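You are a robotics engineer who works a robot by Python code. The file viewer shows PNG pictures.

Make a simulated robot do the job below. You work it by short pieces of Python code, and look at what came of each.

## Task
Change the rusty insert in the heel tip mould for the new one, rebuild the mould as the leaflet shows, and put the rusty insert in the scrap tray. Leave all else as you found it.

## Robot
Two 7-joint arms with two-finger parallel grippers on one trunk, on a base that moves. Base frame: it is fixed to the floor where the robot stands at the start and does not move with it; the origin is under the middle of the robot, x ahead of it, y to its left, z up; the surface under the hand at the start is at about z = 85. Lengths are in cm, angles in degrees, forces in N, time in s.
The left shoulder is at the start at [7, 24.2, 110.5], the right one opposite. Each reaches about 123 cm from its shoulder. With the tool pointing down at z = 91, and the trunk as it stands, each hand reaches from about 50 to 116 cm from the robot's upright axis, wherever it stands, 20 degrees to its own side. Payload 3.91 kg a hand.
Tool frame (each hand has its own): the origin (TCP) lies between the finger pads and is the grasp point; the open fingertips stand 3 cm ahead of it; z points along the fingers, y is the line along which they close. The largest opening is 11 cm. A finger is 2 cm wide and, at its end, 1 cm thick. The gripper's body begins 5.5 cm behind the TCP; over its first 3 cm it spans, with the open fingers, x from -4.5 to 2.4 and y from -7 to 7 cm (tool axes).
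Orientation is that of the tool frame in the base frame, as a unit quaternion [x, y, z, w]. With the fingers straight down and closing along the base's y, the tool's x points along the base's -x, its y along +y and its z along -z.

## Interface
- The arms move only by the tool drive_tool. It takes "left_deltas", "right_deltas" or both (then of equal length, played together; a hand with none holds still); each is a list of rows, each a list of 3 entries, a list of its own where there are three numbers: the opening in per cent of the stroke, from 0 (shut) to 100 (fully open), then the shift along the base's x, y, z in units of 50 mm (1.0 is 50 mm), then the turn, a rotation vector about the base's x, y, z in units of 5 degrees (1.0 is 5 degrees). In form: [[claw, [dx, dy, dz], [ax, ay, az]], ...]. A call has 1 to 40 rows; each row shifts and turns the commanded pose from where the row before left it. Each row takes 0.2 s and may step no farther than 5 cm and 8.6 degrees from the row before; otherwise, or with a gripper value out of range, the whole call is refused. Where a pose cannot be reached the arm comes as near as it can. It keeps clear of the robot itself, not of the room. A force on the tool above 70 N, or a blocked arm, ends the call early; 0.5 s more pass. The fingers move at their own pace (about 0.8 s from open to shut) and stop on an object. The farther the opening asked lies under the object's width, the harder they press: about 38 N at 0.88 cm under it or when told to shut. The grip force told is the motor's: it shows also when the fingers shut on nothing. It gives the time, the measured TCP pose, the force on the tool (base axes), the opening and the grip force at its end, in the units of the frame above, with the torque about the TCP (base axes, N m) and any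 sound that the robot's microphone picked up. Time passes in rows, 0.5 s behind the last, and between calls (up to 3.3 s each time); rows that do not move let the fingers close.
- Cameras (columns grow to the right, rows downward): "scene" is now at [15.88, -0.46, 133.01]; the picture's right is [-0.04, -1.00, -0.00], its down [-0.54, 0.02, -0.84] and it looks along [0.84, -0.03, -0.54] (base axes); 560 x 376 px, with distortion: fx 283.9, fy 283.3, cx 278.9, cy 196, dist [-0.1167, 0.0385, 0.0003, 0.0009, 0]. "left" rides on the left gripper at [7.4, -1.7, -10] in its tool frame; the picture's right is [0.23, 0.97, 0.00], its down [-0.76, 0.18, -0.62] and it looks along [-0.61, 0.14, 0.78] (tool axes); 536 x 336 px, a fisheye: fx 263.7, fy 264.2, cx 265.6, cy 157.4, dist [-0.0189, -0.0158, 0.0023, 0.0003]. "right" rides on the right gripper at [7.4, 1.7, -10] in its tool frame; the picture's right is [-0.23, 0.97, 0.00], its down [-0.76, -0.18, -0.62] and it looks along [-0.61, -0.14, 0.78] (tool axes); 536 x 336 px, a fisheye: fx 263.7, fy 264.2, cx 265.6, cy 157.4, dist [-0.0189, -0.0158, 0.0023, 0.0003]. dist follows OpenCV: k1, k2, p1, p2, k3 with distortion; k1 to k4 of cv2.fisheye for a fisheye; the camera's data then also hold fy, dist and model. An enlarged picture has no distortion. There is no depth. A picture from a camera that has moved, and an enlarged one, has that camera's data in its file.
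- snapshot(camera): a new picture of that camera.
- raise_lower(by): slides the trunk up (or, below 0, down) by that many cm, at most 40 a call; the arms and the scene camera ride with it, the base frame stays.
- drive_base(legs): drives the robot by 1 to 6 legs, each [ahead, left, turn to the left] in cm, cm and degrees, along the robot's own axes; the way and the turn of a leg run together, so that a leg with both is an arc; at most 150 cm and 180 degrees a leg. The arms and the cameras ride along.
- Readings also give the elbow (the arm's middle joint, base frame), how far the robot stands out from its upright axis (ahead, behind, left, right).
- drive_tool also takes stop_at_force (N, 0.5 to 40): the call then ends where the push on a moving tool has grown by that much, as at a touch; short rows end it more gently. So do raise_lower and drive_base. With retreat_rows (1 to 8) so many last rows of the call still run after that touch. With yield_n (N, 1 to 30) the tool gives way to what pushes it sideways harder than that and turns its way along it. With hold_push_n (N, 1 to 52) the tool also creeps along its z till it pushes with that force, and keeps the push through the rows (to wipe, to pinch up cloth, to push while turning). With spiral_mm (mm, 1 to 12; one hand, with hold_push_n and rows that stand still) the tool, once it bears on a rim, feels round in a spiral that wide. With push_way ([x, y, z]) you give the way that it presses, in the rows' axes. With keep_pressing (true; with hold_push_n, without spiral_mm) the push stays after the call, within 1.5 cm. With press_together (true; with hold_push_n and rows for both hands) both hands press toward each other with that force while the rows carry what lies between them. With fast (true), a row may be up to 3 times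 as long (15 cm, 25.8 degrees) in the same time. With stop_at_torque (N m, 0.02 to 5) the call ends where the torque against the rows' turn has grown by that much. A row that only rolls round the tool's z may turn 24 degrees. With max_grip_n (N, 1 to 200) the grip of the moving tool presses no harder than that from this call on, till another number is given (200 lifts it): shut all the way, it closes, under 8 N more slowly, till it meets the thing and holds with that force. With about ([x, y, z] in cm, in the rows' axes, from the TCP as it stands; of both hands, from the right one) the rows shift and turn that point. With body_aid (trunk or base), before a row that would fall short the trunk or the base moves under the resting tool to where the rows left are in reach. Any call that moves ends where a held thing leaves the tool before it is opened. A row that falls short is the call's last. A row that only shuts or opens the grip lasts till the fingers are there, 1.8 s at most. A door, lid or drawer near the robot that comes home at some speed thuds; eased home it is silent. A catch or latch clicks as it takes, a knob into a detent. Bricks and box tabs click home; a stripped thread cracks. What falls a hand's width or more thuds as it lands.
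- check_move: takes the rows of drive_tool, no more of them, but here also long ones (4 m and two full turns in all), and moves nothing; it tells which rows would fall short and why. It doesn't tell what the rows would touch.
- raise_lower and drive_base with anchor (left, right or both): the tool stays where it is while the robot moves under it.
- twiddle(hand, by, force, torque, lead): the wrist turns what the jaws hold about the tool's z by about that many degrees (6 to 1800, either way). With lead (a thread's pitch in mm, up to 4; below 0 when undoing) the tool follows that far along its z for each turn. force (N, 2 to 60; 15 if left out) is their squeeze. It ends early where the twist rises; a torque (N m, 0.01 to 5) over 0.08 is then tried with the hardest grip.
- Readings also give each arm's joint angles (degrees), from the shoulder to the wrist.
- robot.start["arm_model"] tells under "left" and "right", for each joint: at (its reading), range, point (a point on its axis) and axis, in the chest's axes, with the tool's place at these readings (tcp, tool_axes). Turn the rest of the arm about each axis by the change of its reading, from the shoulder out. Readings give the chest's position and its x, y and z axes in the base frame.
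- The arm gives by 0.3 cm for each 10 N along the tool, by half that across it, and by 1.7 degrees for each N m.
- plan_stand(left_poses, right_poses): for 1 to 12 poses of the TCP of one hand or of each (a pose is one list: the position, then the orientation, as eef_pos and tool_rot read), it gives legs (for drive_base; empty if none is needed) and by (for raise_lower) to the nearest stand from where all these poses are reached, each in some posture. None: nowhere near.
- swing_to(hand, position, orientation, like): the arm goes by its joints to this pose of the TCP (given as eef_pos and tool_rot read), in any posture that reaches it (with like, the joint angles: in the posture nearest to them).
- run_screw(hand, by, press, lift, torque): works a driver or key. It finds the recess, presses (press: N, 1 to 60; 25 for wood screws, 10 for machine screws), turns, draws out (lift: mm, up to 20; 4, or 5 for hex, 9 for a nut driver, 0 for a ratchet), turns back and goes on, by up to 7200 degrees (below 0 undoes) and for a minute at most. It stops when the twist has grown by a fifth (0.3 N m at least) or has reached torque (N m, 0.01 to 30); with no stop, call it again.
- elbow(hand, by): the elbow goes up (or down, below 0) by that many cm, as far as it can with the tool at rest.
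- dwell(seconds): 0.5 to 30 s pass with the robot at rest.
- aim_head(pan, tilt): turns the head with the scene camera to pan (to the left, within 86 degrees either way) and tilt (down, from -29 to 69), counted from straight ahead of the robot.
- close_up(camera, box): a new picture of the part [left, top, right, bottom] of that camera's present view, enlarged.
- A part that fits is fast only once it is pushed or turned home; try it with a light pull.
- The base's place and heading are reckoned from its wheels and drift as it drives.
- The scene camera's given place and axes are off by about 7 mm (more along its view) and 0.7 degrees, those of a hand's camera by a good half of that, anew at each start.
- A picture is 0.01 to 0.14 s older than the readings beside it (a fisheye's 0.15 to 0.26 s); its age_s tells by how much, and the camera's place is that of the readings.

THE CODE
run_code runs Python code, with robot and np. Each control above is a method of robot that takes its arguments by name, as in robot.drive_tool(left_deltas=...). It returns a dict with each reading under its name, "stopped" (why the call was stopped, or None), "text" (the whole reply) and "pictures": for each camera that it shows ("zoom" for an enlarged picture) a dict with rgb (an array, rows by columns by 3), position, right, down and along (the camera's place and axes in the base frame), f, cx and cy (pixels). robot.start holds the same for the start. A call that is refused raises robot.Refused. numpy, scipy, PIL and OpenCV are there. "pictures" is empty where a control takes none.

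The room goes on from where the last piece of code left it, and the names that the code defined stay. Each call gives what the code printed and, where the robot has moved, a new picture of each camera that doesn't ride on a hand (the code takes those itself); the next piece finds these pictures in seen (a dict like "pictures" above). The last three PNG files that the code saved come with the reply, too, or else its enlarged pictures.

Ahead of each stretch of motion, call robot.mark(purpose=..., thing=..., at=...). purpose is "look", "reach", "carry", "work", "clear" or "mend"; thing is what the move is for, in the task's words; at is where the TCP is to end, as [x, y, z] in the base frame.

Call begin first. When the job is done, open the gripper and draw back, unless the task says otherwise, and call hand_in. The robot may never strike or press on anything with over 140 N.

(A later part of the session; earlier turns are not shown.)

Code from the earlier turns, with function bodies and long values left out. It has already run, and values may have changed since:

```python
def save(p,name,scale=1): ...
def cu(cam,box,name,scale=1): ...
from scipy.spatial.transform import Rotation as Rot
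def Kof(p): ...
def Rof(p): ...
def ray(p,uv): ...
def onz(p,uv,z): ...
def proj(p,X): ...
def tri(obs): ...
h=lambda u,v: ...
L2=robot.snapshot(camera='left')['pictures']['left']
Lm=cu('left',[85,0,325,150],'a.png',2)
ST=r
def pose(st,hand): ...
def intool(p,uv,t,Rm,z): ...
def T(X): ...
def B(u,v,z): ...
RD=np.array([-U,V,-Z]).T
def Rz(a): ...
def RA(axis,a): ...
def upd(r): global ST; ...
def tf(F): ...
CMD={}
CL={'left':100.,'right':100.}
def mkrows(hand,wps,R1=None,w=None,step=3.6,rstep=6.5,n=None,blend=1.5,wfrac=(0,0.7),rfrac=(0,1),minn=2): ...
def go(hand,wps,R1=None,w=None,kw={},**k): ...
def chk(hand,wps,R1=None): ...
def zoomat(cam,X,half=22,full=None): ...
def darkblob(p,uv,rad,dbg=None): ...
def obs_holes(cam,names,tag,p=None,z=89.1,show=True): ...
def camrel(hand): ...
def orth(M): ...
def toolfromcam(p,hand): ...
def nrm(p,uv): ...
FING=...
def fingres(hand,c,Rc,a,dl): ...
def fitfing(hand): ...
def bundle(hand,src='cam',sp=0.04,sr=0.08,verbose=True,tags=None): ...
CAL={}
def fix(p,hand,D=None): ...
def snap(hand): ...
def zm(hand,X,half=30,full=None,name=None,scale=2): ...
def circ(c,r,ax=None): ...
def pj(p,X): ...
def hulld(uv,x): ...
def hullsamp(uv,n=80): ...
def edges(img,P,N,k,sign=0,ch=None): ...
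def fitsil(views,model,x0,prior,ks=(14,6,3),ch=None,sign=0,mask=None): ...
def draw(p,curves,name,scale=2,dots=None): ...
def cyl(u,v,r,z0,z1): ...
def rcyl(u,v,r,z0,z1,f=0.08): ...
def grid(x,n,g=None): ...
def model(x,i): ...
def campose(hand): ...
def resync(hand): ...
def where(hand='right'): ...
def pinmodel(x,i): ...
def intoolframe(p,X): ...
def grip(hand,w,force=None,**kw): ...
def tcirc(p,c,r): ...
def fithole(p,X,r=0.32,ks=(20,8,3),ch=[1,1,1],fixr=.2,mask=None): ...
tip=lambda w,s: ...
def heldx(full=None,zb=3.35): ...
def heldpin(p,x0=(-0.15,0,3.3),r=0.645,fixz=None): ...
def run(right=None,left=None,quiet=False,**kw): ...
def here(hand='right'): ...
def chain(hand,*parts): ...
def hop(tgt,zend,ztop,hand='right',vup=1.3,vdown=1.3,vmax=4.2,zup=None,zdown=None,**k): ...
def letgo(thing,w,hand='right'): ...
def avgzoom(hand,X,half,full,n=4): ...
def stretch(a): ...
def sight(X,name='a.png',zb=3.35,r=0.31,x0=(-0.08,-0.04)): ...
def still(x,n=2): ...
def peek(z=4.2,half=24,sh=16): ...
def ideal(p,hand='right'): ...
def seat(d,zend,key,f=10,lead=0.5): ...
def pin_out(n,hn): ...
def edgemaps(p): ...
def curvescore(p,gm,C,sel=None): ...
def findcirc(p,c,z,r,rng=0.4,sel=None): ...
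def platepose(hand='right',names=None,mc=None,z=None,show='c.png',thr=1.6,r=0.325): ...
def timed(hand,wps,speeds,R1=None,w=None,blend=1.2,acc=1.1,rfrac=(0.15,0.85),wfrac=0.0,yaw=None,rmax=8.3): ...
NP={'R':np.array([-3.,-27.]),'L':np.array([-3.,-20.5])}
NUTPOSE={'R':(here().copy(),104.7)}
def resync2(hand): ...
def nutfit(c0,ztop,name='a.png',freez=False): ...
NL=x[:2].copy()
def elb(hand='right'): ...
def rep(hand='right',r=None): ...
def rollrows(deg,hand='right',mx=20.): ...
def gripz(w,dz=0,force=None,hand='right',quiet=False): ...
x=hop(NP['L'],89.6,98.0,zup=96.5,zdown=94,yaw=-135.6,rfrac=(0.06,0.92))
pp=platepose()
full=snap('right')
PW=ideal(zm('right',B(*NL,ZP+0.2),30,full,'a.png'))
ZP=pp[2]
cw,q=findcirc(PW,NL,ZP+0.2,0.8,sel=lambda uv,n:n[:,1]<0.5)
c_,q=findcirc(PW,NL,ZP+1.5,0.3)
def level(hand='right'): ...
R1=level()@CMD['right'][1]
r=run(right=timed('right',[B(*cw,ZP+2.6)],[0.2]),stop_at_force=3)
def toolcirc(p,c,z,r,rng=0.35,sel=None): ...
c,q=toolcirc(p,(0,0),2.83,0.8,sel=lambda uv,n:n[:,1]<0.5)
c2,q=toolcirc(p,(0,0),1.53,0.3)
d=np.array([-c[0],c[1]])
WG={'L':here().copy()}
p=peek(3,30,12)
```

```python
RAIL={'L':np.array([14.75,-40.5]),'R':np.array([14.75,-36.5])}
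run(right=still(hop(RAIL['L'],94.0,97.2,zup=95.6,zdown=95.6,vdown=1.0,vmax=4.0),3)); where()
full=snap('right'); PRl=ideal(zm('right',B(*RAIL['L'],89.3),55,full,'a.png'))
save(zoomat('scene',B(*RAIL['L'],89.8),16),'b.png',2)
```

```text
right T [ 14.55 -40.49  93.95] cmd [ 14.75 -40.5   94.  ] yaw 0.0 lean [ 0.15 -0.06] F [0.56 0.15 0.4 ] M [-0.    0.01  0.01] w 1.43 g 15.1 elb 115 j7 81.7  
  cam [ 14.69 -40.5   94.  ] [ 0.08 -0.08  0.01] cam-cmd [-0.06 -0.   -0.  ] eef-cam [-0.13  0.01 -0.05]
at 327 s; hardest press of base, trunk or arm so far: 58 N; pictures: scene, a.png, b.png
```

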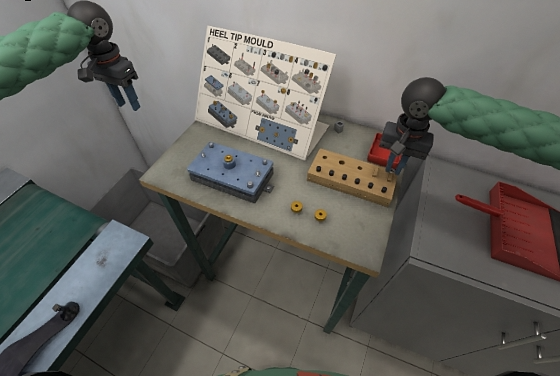

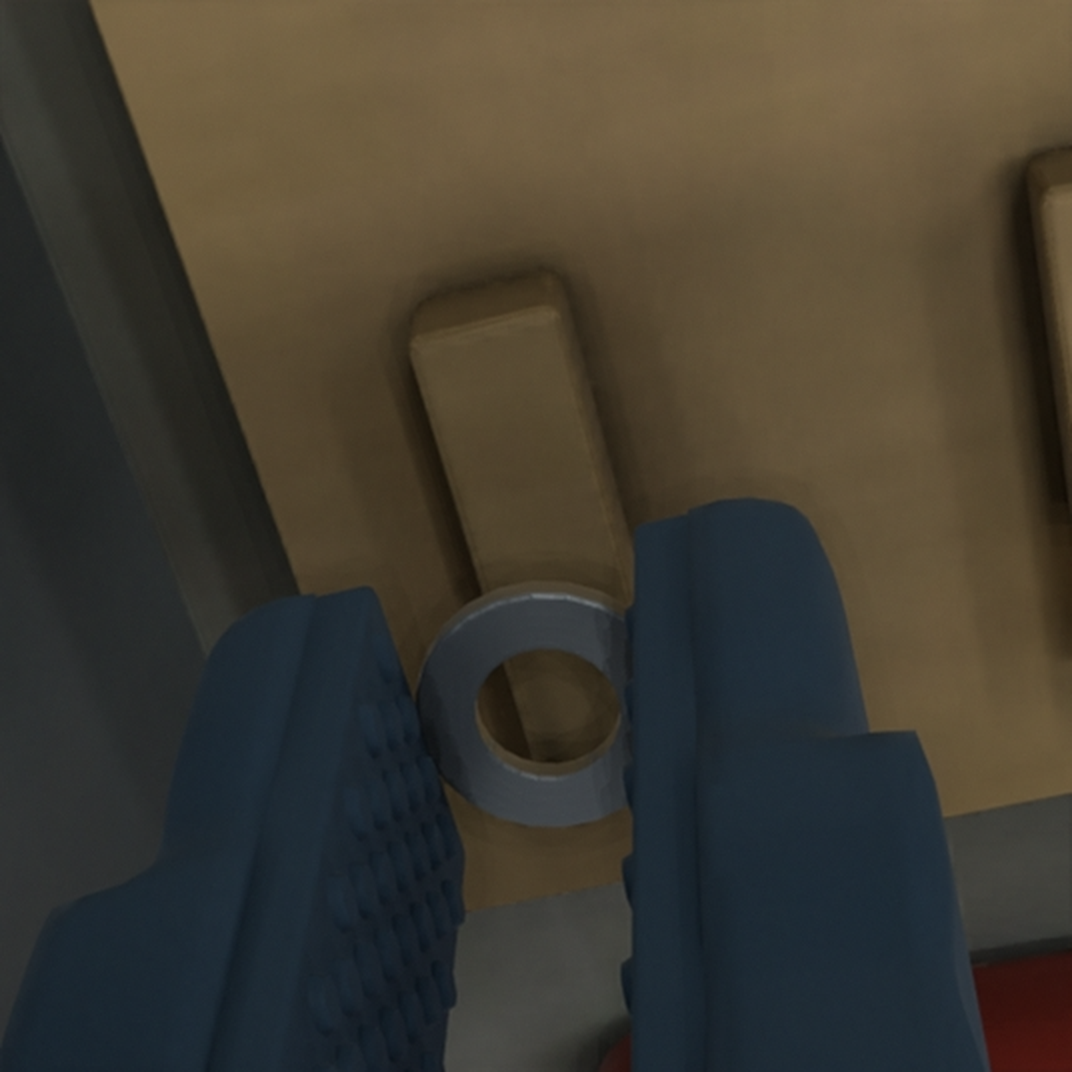

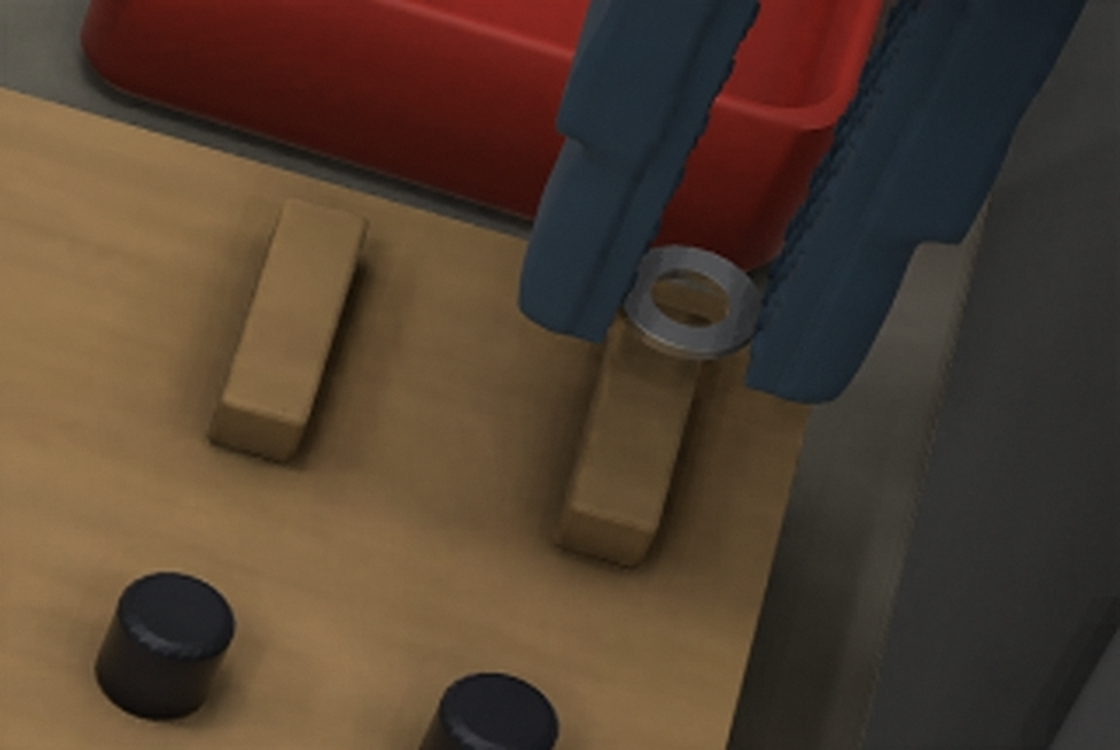

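```python
for z in (89.2,89.3):
    a=T(onz(PRl,h(411,344),z)); b=T(onz(PRl,h(560,305),z)); c=T(onz(PRl,h(482,590),z)); print(a,b,c)
vc=(a[1]+b[1])/2; RAIL['L']=np.array([a[0]+1.75,vc]); RAIL['R']=RAIL['L']+[0.02,4.0]; print(RAIL)
r=run(right=timed('right',[B(*RAIL['L'],92.9),B(*RAIL['L'],91.95)],[0.45,0.18],blend=0.2),stop_at_force=2); where()
p=peek(3,30,12)
```

```text
[ 13.09 -40.98  89.2 ] [ 13.07 -40.01  89.2 ] [ 14.82 -41.01  89.2 ]
[ 13.05 -40.96  89.3 ] [ 13.03 -40.    89.3 ] [ 14.77 -40.99  89.3 ]
{'L': array([ 14.8 , -40.48]), 'R': array([ 14.82, -36.48])}
right T [ 14.75 -40.39  92.19] cmd [ 14.8  -40.48  92.15] yaw 0.0 lean [ 0.15 -0.06] F [ 0.22 -0.35 -0.1 ] M [ 0.01  0.   -0.01] w 1.42 g 15.3 elb 114 j7 81.4 stopped in row 9 (right hand): the force on the tool changed by as much as was asked; the  
  cam [ 14.85 -40.43  92.1 ] [-0.08 -0.17  0.03] cam-cmd [ 0.05  0.04 -0.04] eef-cam [-0.1   0.05  0.09]
at 330 s; hardest press of base, trunk or arm so far: 58 N; pictures: scene, a.png, b.png
```

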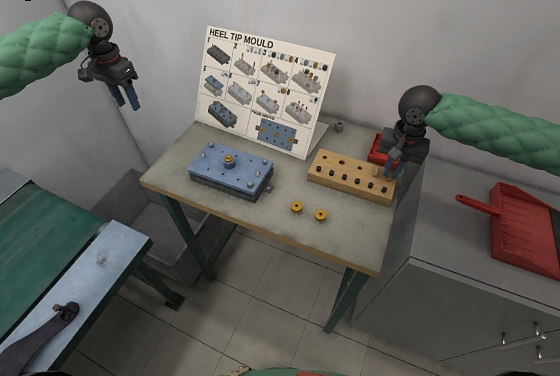

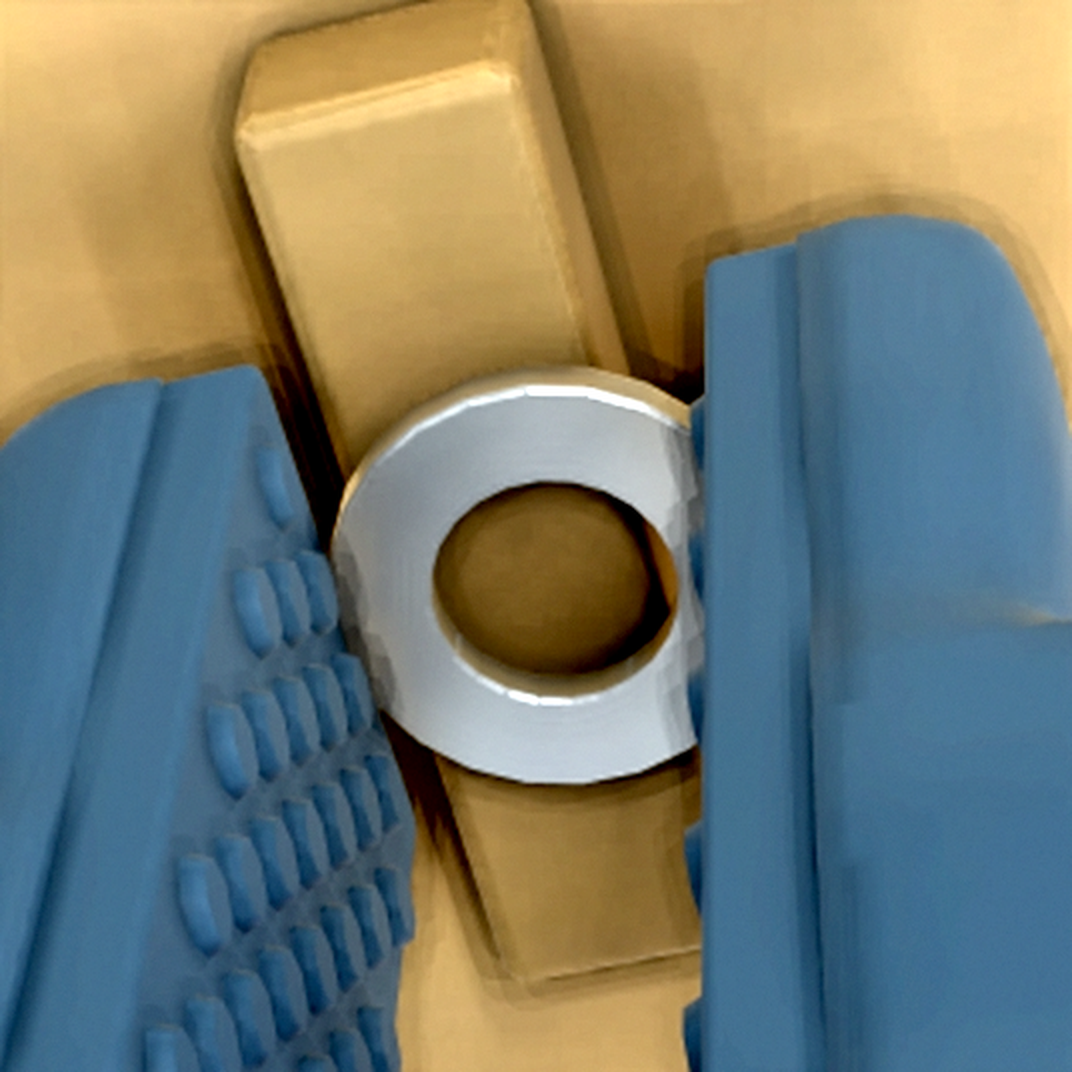

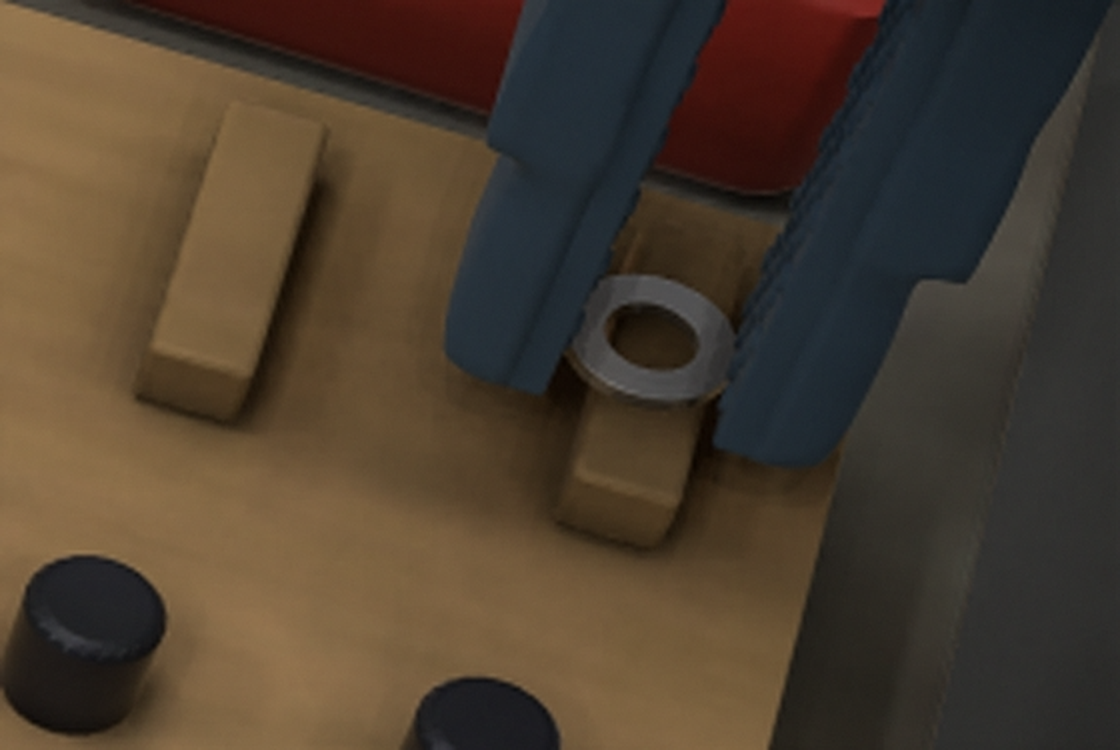

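```python
WPOSE={'L':here().copy()}
letgo('left washer',2.4)
NR=np.array(grid([pp[0],pp[1],pp[3]],None,(0,-8.6)))+[0.03,0.03]
robot.mark(purpose='reach',thing='right washer',at=B(*NR,92.8).tolist())
run(right=still(hop(NR,94.9,97.0,zup=94,zdown=96,vdown=0.9),3)); where()
save(zoomat('scene',B(*RAIL['L'],89.5),16),'b.png',2)
pp=platepose()
full=snap('right'); PW=ideal(zm('right',B(*NR,ZP+0.2),30,full))
cw,q=findcirc(PW,NR,pp[2]+0.2,0.8,sel=lambda uv,n:n[:,1]<0.5); print('washer',cw,q, 'stud by grid',grid([pp[0],pp[1],pp[3]],None,(0,-8.6)))
draw(PW,[circ(B(*cw,pp[2]+.2),.8)],'a.png',1)
```

```text
right T [ 14.75 -40.34  92.15] cmd [ 14.8  -40.48  92.15] yaw 0.0 lean [ 0.09 -0.21] F [ 0.85  0.16 -0.5 ] M [-0.    0.01 -0.01] w 2.42 g 0.1 elb 114 j7 81.4  
right T [ 0.37 -7.91 94.88] cmd [ 0.38 -8.06 94.9 ] yaw 0.0 lean [ 0.09 -0.21] F [ 1.21 -0.47  0.4 ] M [-0.    0.01  0.04] w 2.42 g 0.1 elb 109 j7 107.3  
  cam [ 0.42 -8.02 94.9 ] [-0.09 -0.19 -0.02] cam-cmd [ 0.04  0.04 -0.  ] eef-cam [-0.05  0.11 -0.02]
  plate [ 0.49  0.38 89.87 -0.31] ['pFR', 'pFM', 'pFL', 'pBR', 'pBM', 'pBL'] res [0.42 0.46 0.42 0.22 0.24 0.78]
washer [ 0.43 -8.2 ] 4.173114973191688 stud by grid (np.float64(0.44247345773777186), np.float64(-8.2151721102528))
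at 334 s; hardest press of base, trunk or arm so far: 58 N; pictures: scene, b.png, c.png, a.png
```

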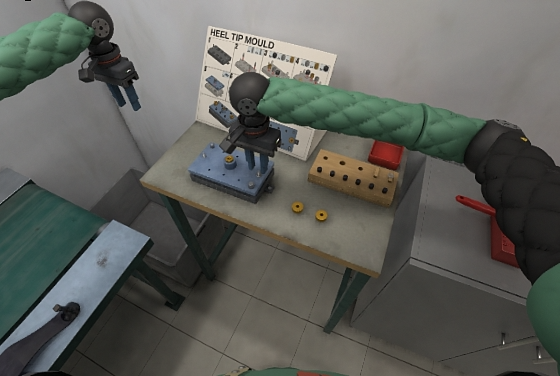

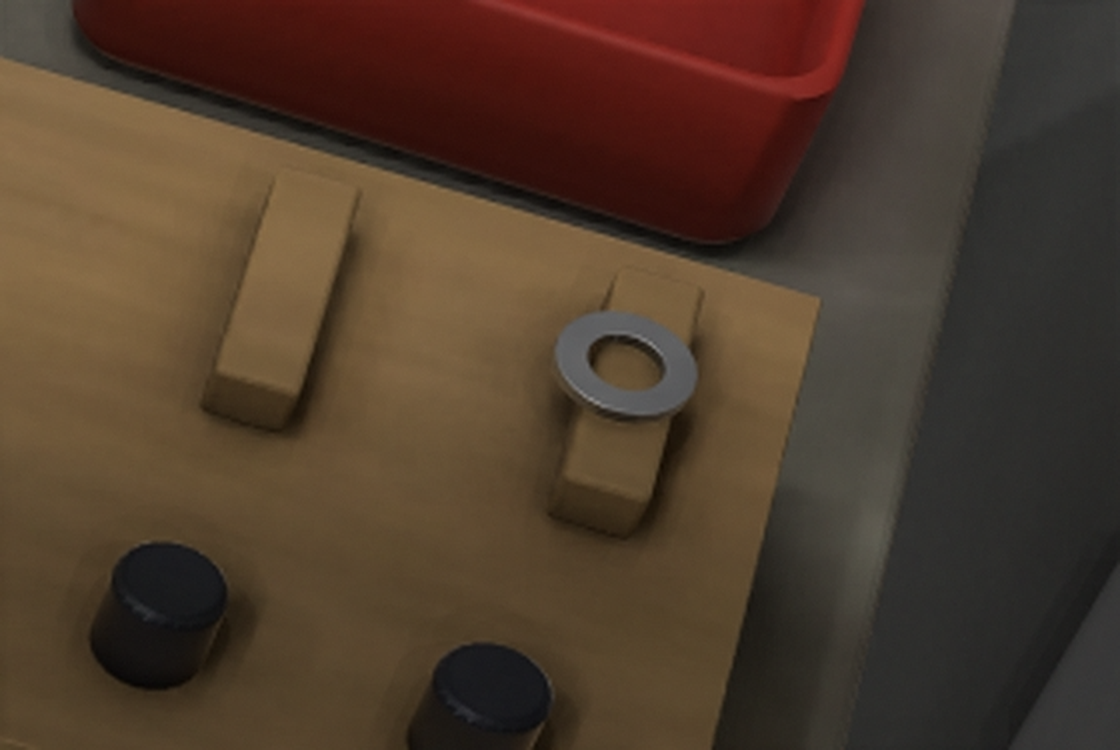

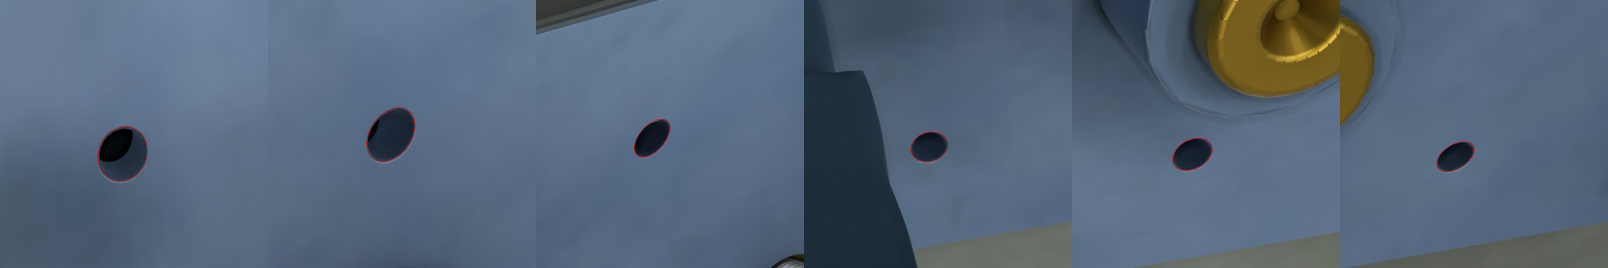

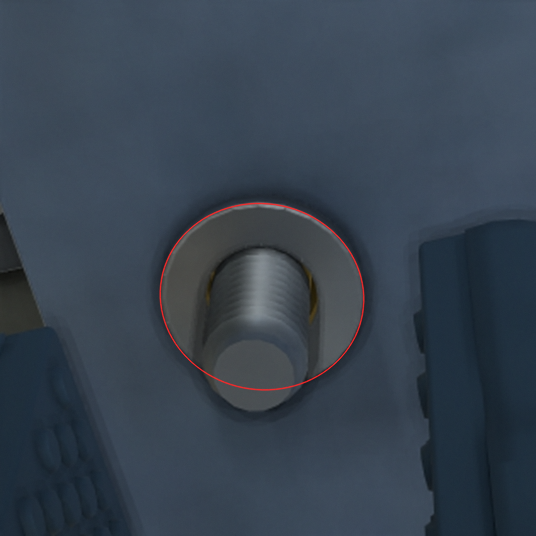

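```python
ZP=pp[2]; MC=pp[:2].copy(); NR=cw.copy()
r=run(right=timed('right',[B(*cw,ZP+3.6),B(*cw,ZP+2.6)],[0.5,0.2],blend=0.3),stop_at_force=3); assert r['stopped'] and abs(here()[2]-ZP-3)<0.25
p0,R0_=CMD['right']
run(right=([[CL['right'],[0,0,-0.04/5],[0,0,0]],[0,[0,0,0],[0,0,0]]],(p0-[0,0,.04],R0_),0.),max_grip_n=15)
assert 1.3<ST['right_width']<1.6
WG['R']=here().copy()
robot.mark(purpose='carry',thing='right washer',at=B(*RAIL['R'],92.15).tolist())
tg=RAIL['R']+[0,-0.1]
run(right=still(hop(tg,93.4,96.4,zup=95.2,zdown=95.2,vup=0.6,vdown=0.9,vmax=4.0),2)); where()
p=peek(3.5,40,12)
```

```text
right T [ 0.43 -8.22 92.8 ] cmd [ 0.43 -8.2  92.79] yaw 0.0 lean [-0.06 -0.15] F [-0.99  0.12  1.4 ] M [0.03 0.04 0.01] w 2.43 g 0.0 elb 108 j7 106.9 stopped in row 9 (right hand): the force on the tool changed by as much as was asked; the  
right T [ 0.39 -8.05 92.83] cmd [ 0.43 -8.2  92.75] yaw 0.1 lean [-0.05  0.11] F [-0.48  2.82  1.4 ] M [0.07 0.02 0.03] w 1.42 g 15.0 elb 108 j7 106.8  
right T [ 14.68 -36.48  93.48] cmd [ 14.82 -36.58  93.4 ] yaw 0.1 lean [-0.21 -0.09] F [ 0.7  0.3 -0.5] M [-0.    0.03  0.02] w 1.42 g 15.2 elb 113 j7 83.6  
  cam [ 14.78 -36.58  93.5 ] [-0.09  0.14  0.12] cam-cmd [-0.04 -0.01  0.1 ] eef-cam [-0.1   0.1  -0.02]
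at 342 s; hardest press of base, trunk or arm so far: 58 N; pictures: scene, a.png, b.png
```

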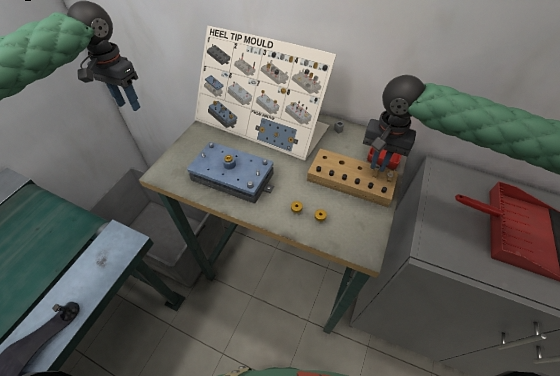

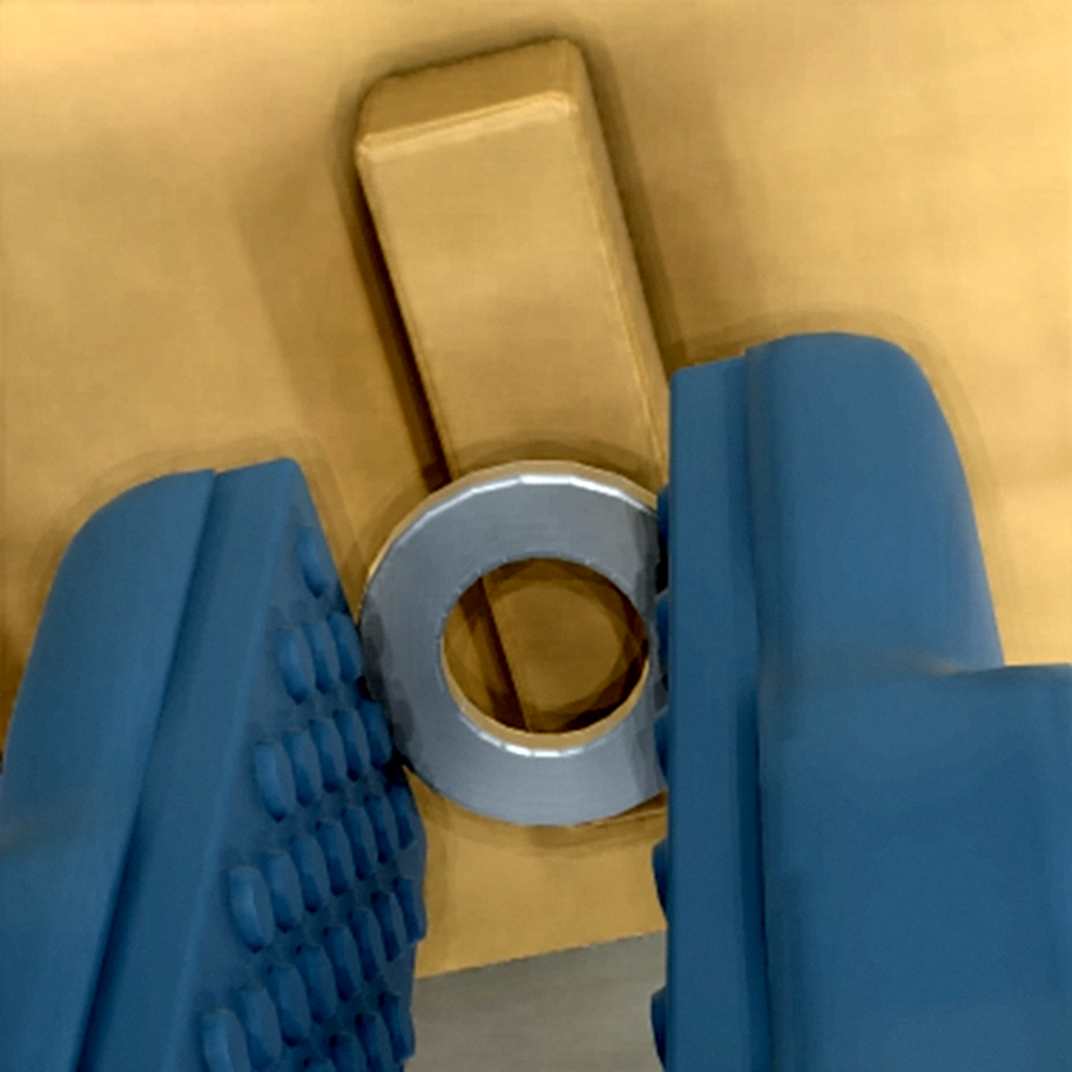

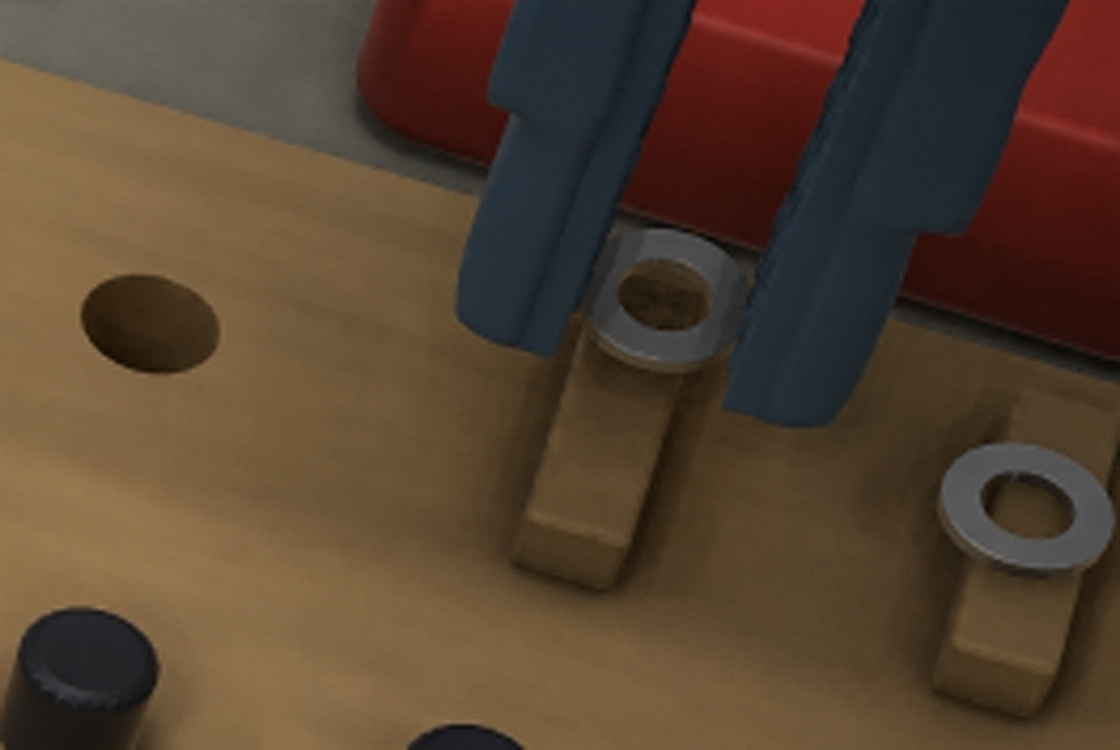

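```python
p=ideal(p)
a=T(onz(p,h(357,145),89.2)); b=T(onz(p,h(574,92),89.2)); print(a,b)
tg=np.array([RAIL['R'][0],(a[1]+b[1])/2-0.03])
r=run(right=timed('right',[B(*tg,92.8),B(*tg,92.0)],[0.3,0.18],blend=0.2),stop_at_force=2.5); where()
p=peek(3,30,12)
```

```text
[ 13.08 -36.98  89.2 ] [ 13.07 -36.02  89.2 ]
right T [ 14.76 -36.63  92.16] cmd [ 14.82 -36.53  92.2 ] yaw 0.1 lean [-0.11 -0.05] F [-0.51  0.48  1.4 ] M [ 0.02 -0.02  0.03] w 1.42 g 15.2 elb 113 j7 83.4 stopped in row 7 (right hand): the force on the tool changed by as much as was asked; the  
  cam [ 14.82 -36.54  92.25] [0.01 0.01 0.01] cam-cmd [-0.01 -0.01  0.04] eef-cam [-0.05 -0.09 -0.09]
at 344 s; hardest press of base, trunk or arm so far: 58 N; pictures: scene, a.png, b.png
```

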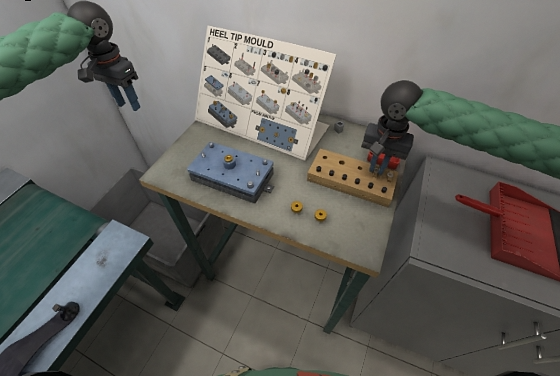

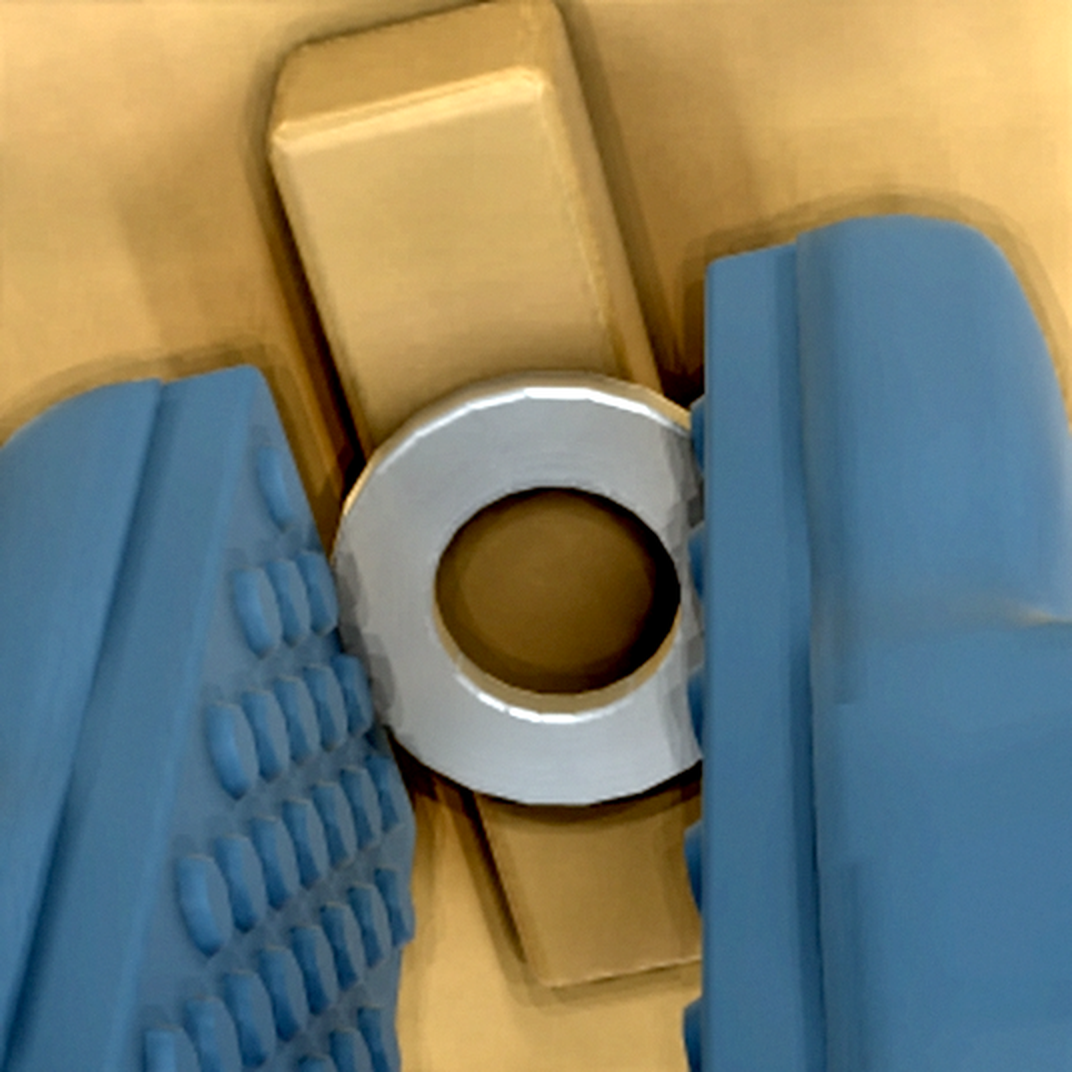

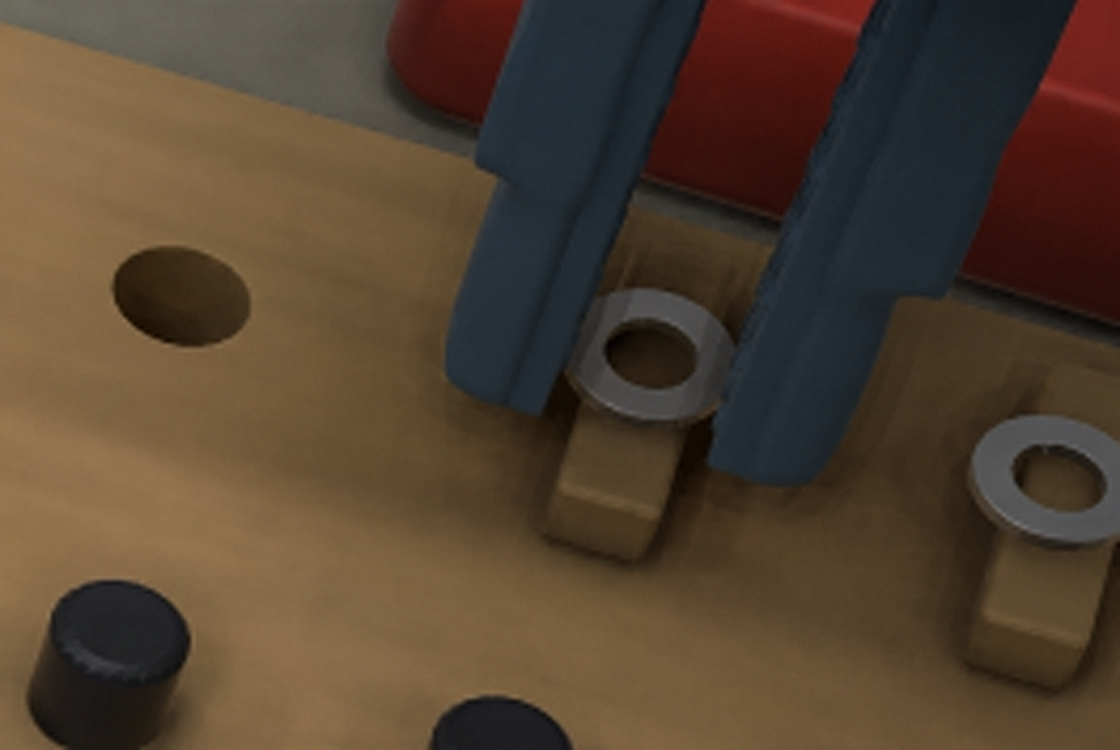

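```python
WPOSE['R']=here().copy()
letgo('right washer',2.4)
Ga=cu('left',[180,78,250,148],'a.png',2)
Gb=cu('left',[275,98,345,168],'b.png',2)
print(ST['left_width'])
save(zoomat('scene',B(14.8,-38.5,89.5),16),'c.png',1)
```

```text
right T [ 14.63 -36.39  92.22] cmd [ 14.82 -36.53  92.2 ] yaw 0.1 lean [0.32 0.14] F [ 0.62  0.79 -0.3 ] M [0. 0. 0.] w 2.42 g 0.1 elb 113 j7 83.6  
4.52
at 345 s; hardest press of base, trunk or arm so far: 58 N; pictures: scene, a.png, b.png, c.png
```

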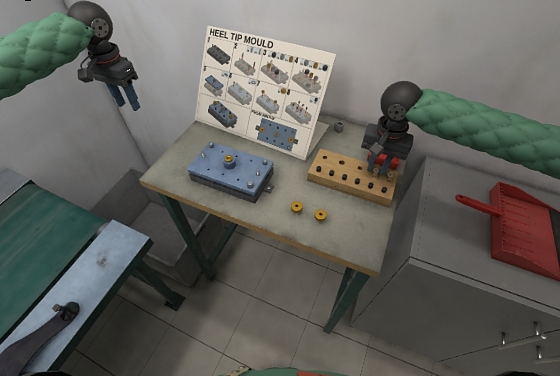

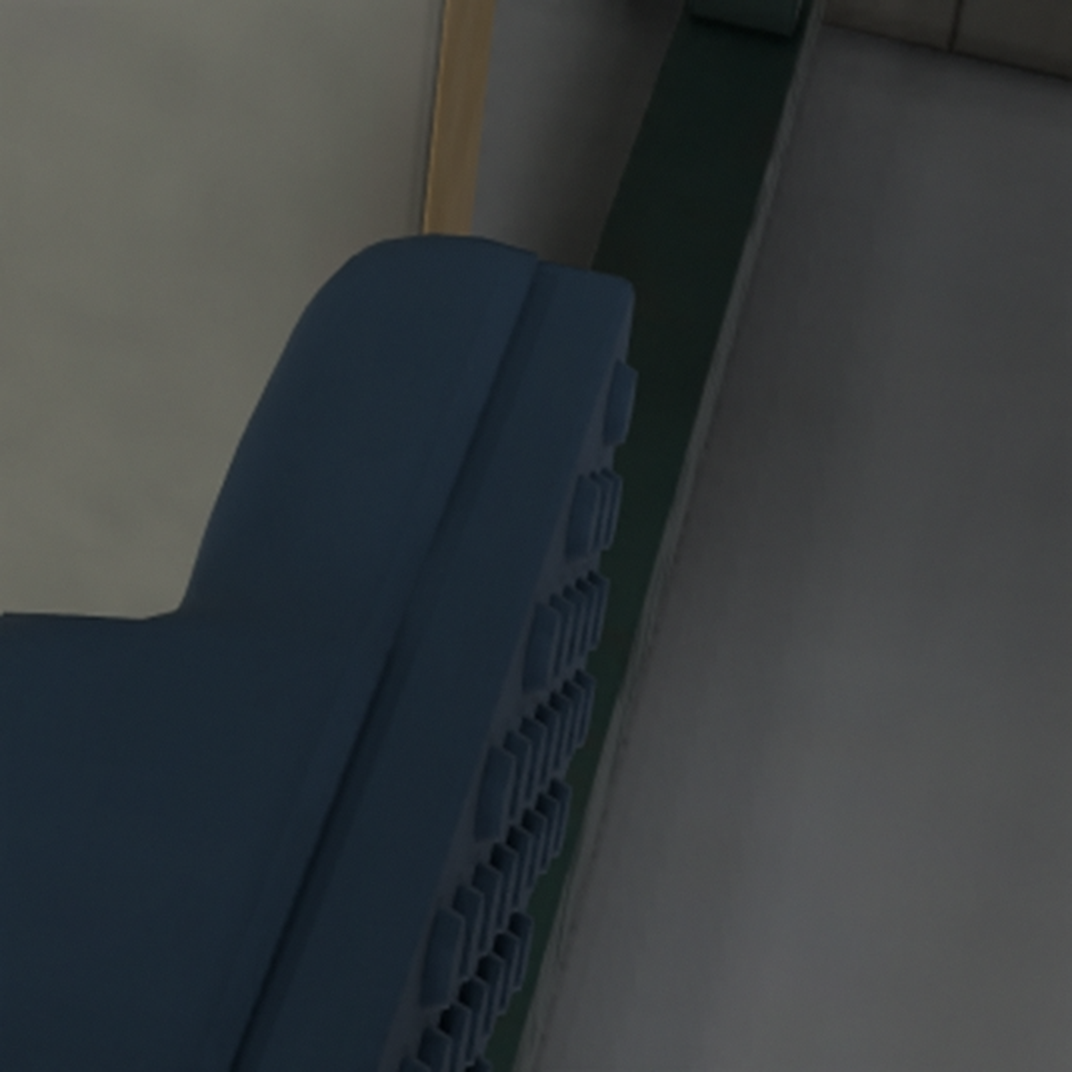

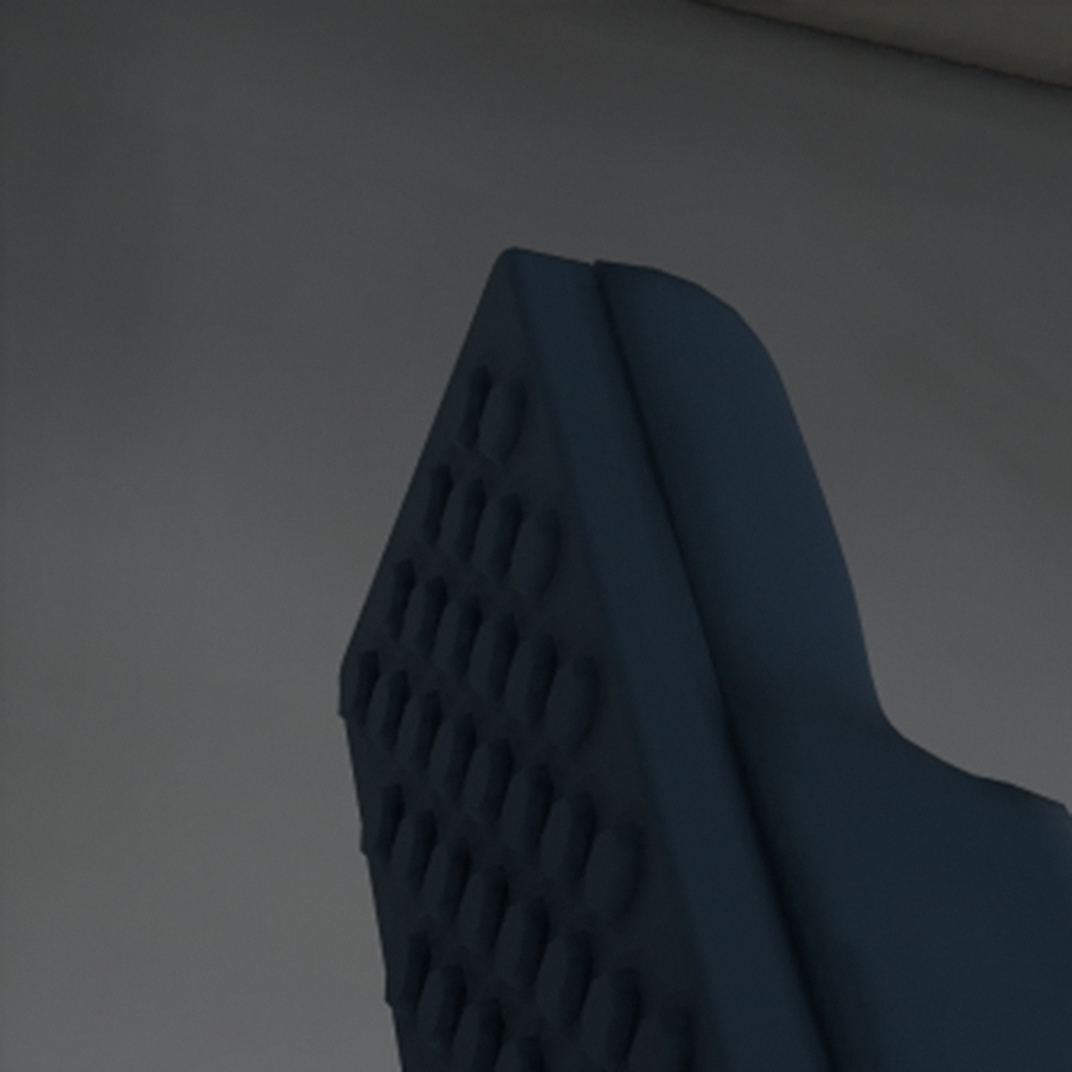

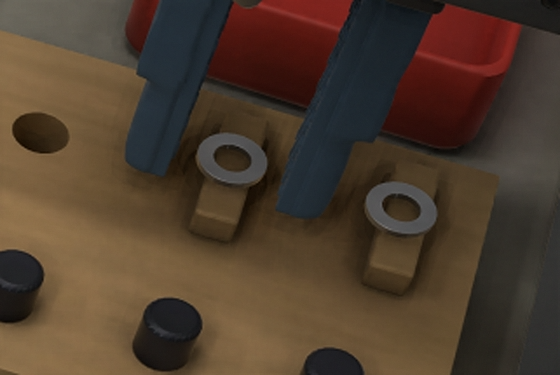

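```python
def pinh(p,uv):
    c=Rof(p).T@ray(p,h(*uv)); q=dict(f=1000.,cx=0.,cy=0.); n=c[:2]/c[2]*1000; return q,tuple((n+.5)*2-.5)
FING['left']=[(Ga,(637,279),1,-1,4.52),(Gb,(506,245),1,1,4.52),(Gb,(337,668),-1,1,4.52),(Lm,(489,663),1,-1,11.0),(Lm,(492,778),-1,-1,11.0),(*pinh(L2,(724,251)),1,1,11.0),(*pinh(L2,(697,303)),-1,1,11.0)]
CAL['left']=fitfing('left')
resync2('left'); where('left')
robot.mark(purpose='reach',thing='top plate',at=B(0.45,0.45,93.0).tolist())
xl=still(timed('left',[B(0.45,5,100),B(0.45,0.45,99),B(0.45,0.45,97.2)],[4.2,3,1.2],R1=RD),3)
xr=timed('right',[B(14.8,-36.53,95),B(12,-34,99.5)],[1.2,2.5],w=3.8,wfrac=0.4)
run(left=xl,right=xr); where('left')
pl=platepose('left')
full=ideal(snap('left'),'left'); p=ideal(zm('left',B(0.45,0.45,92),50,full),'left')
cb,q=findcirc(p,pl[:2],pl[2]+2.2,1.5); print('boss',cb,q); draw(p,[circ(B(*cb,pl[2]+2.2),1.5),circ(B(*pl[:2],pl[2]),1.5)],'a.png',2)
```

```text
[-0.36  0.23  0.73 -0.18 -0.1  -0.1   0.98  0.12] [ 0.15  0.07 -0.12 -0.85  0.53  0.97 -0.49  0.9   0.42 -1.22 -0.67 -0.69  0.28  0.88 -0.61  0.39  1.22 -0.46 -0.24 -0.25 -0.17  0.4 ] [0.09 0.08 0.08 0.26 0.38 0.16 0.01 0.02]
  cam [ -0.11  31.01 104.13] [-0.12 -0.2   0.2 ] cam-cmd [ 0.01  0.03 -0.01] eef-cam [-0.03 -0.06  0.03]
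right T [ 11.71 -33.99  99.55] cmd [ 12.  -34.   99.5] yaw 0.1 lean [0.32 0.14] F [-0.13 -0.43  0.2 ] M [ 0.01 -0.01 -0.04] w 3.82 g 0.1 elb 115 j7 89.1  
left T [ 0.55  0.58 97.17] cmd [ 0.45  0.45 97.2 ] yaw 0.2 lean [ 0.15 -0.06] F [-0.08  0.35  0.9 ] M [ 0.01  0.   -0.01] w 4.52 g 0.1 elb 114 j7 45.7  
  cam [ 0.44  0.44 97.26] [ 0.04 -0.09  0.23] cam-cmd [-0.01 -0.01  0.06] eef-cam [ 0.12  0.14 -0.09]
  plate [ 0.14  0.56 89.86 -0.16] ['pFR', 'pFM', 'pFL', 'pBR', 'pBM'] res [0.38 0.47 0.57 0.89 0.21]
boss [0.06 0.34] 1.7458306846648641
at 349 s; hardest press of base, trunk or arm so far: 58 N; pictures: scene, c.png, a.png
```

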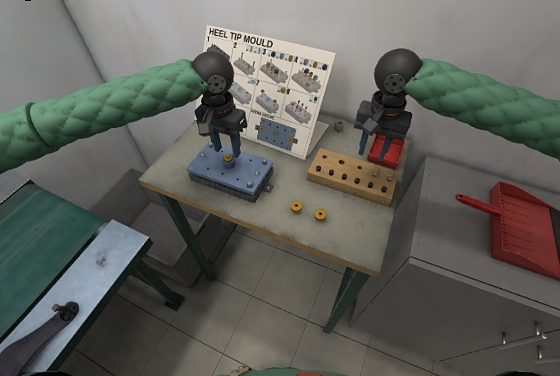

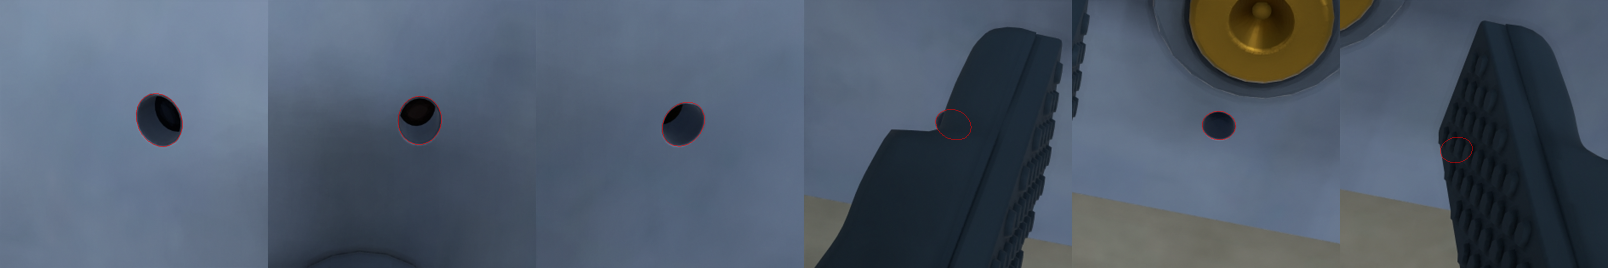

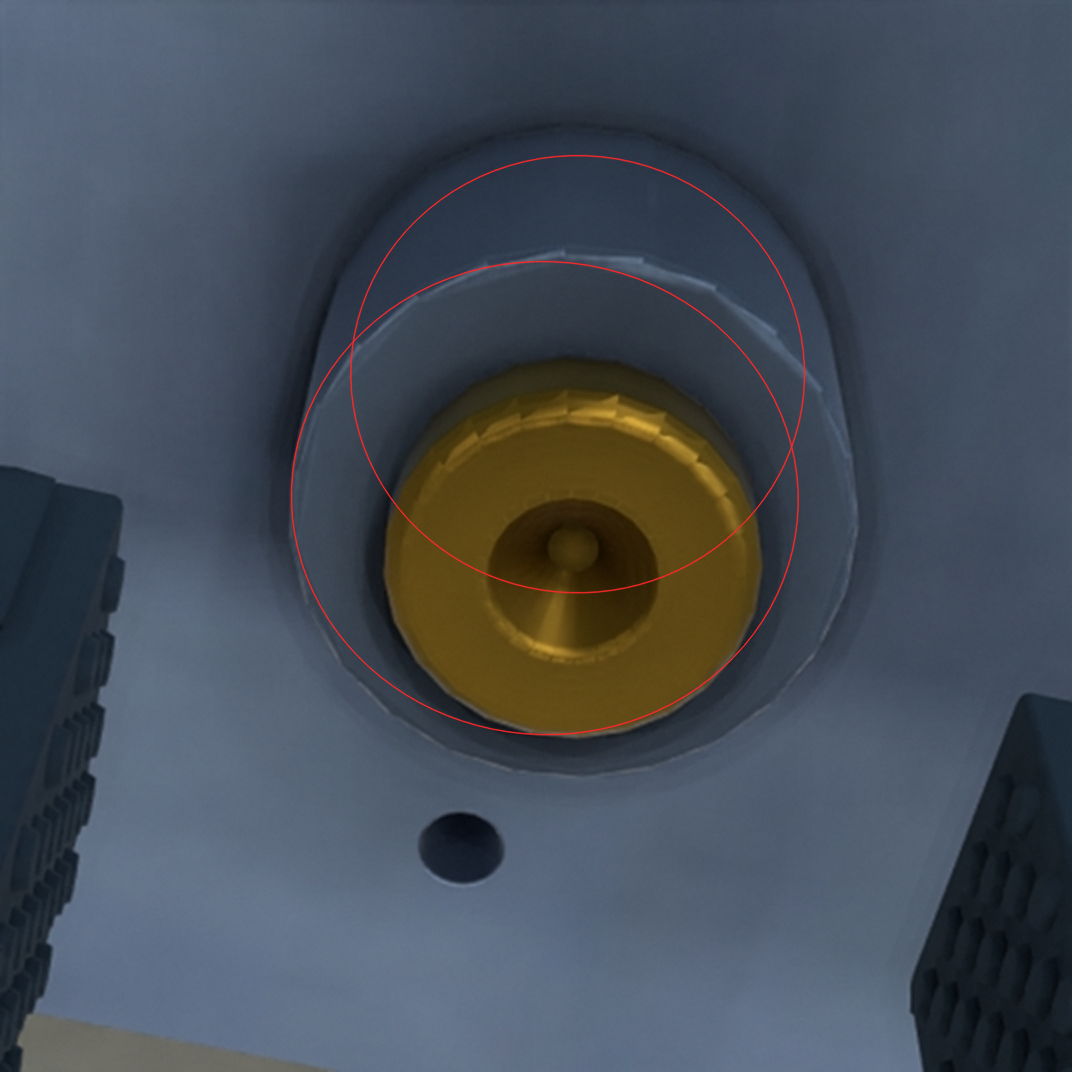

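```python
run(left=still(timed('left',[B(0.16,0.55,96.2),B(0.16,0.55,93.1)],[0.8,1.0],blend=0.4),1)); where('left')
pl2=platepose('left',names=['pFR','pFM','pFL','pBM'],mc=pl[:2],z=pl[2])
```

```text
left T [ 0.23  0.68 93.07] cmd [ 0.16  0.55 93.1 ] yaw 0.2 lean [0. 0.] F [ 0.34  0.5  -0.2 ] M [ 0.04 -0.01 -0.01] w 4.52 g 0.1 elb 112 j7 45.1  
  cam [ 0.12  0.49 93.05] [ 0.03 -0.    0.15] cam-cmd [-0.04 -0.06 -0.05] eef-cam [0.1  0.19 0.02]
  plate [ 0.22  0.57 89.76 -0.19] ['pFR', 'pFM', 'pFL', 'pBM'] res [0.18 0.56 0.77 0.71]
at 351 s; hardest press of base, trunk or arm so far: 58 N; pictures: scene, c.png
```

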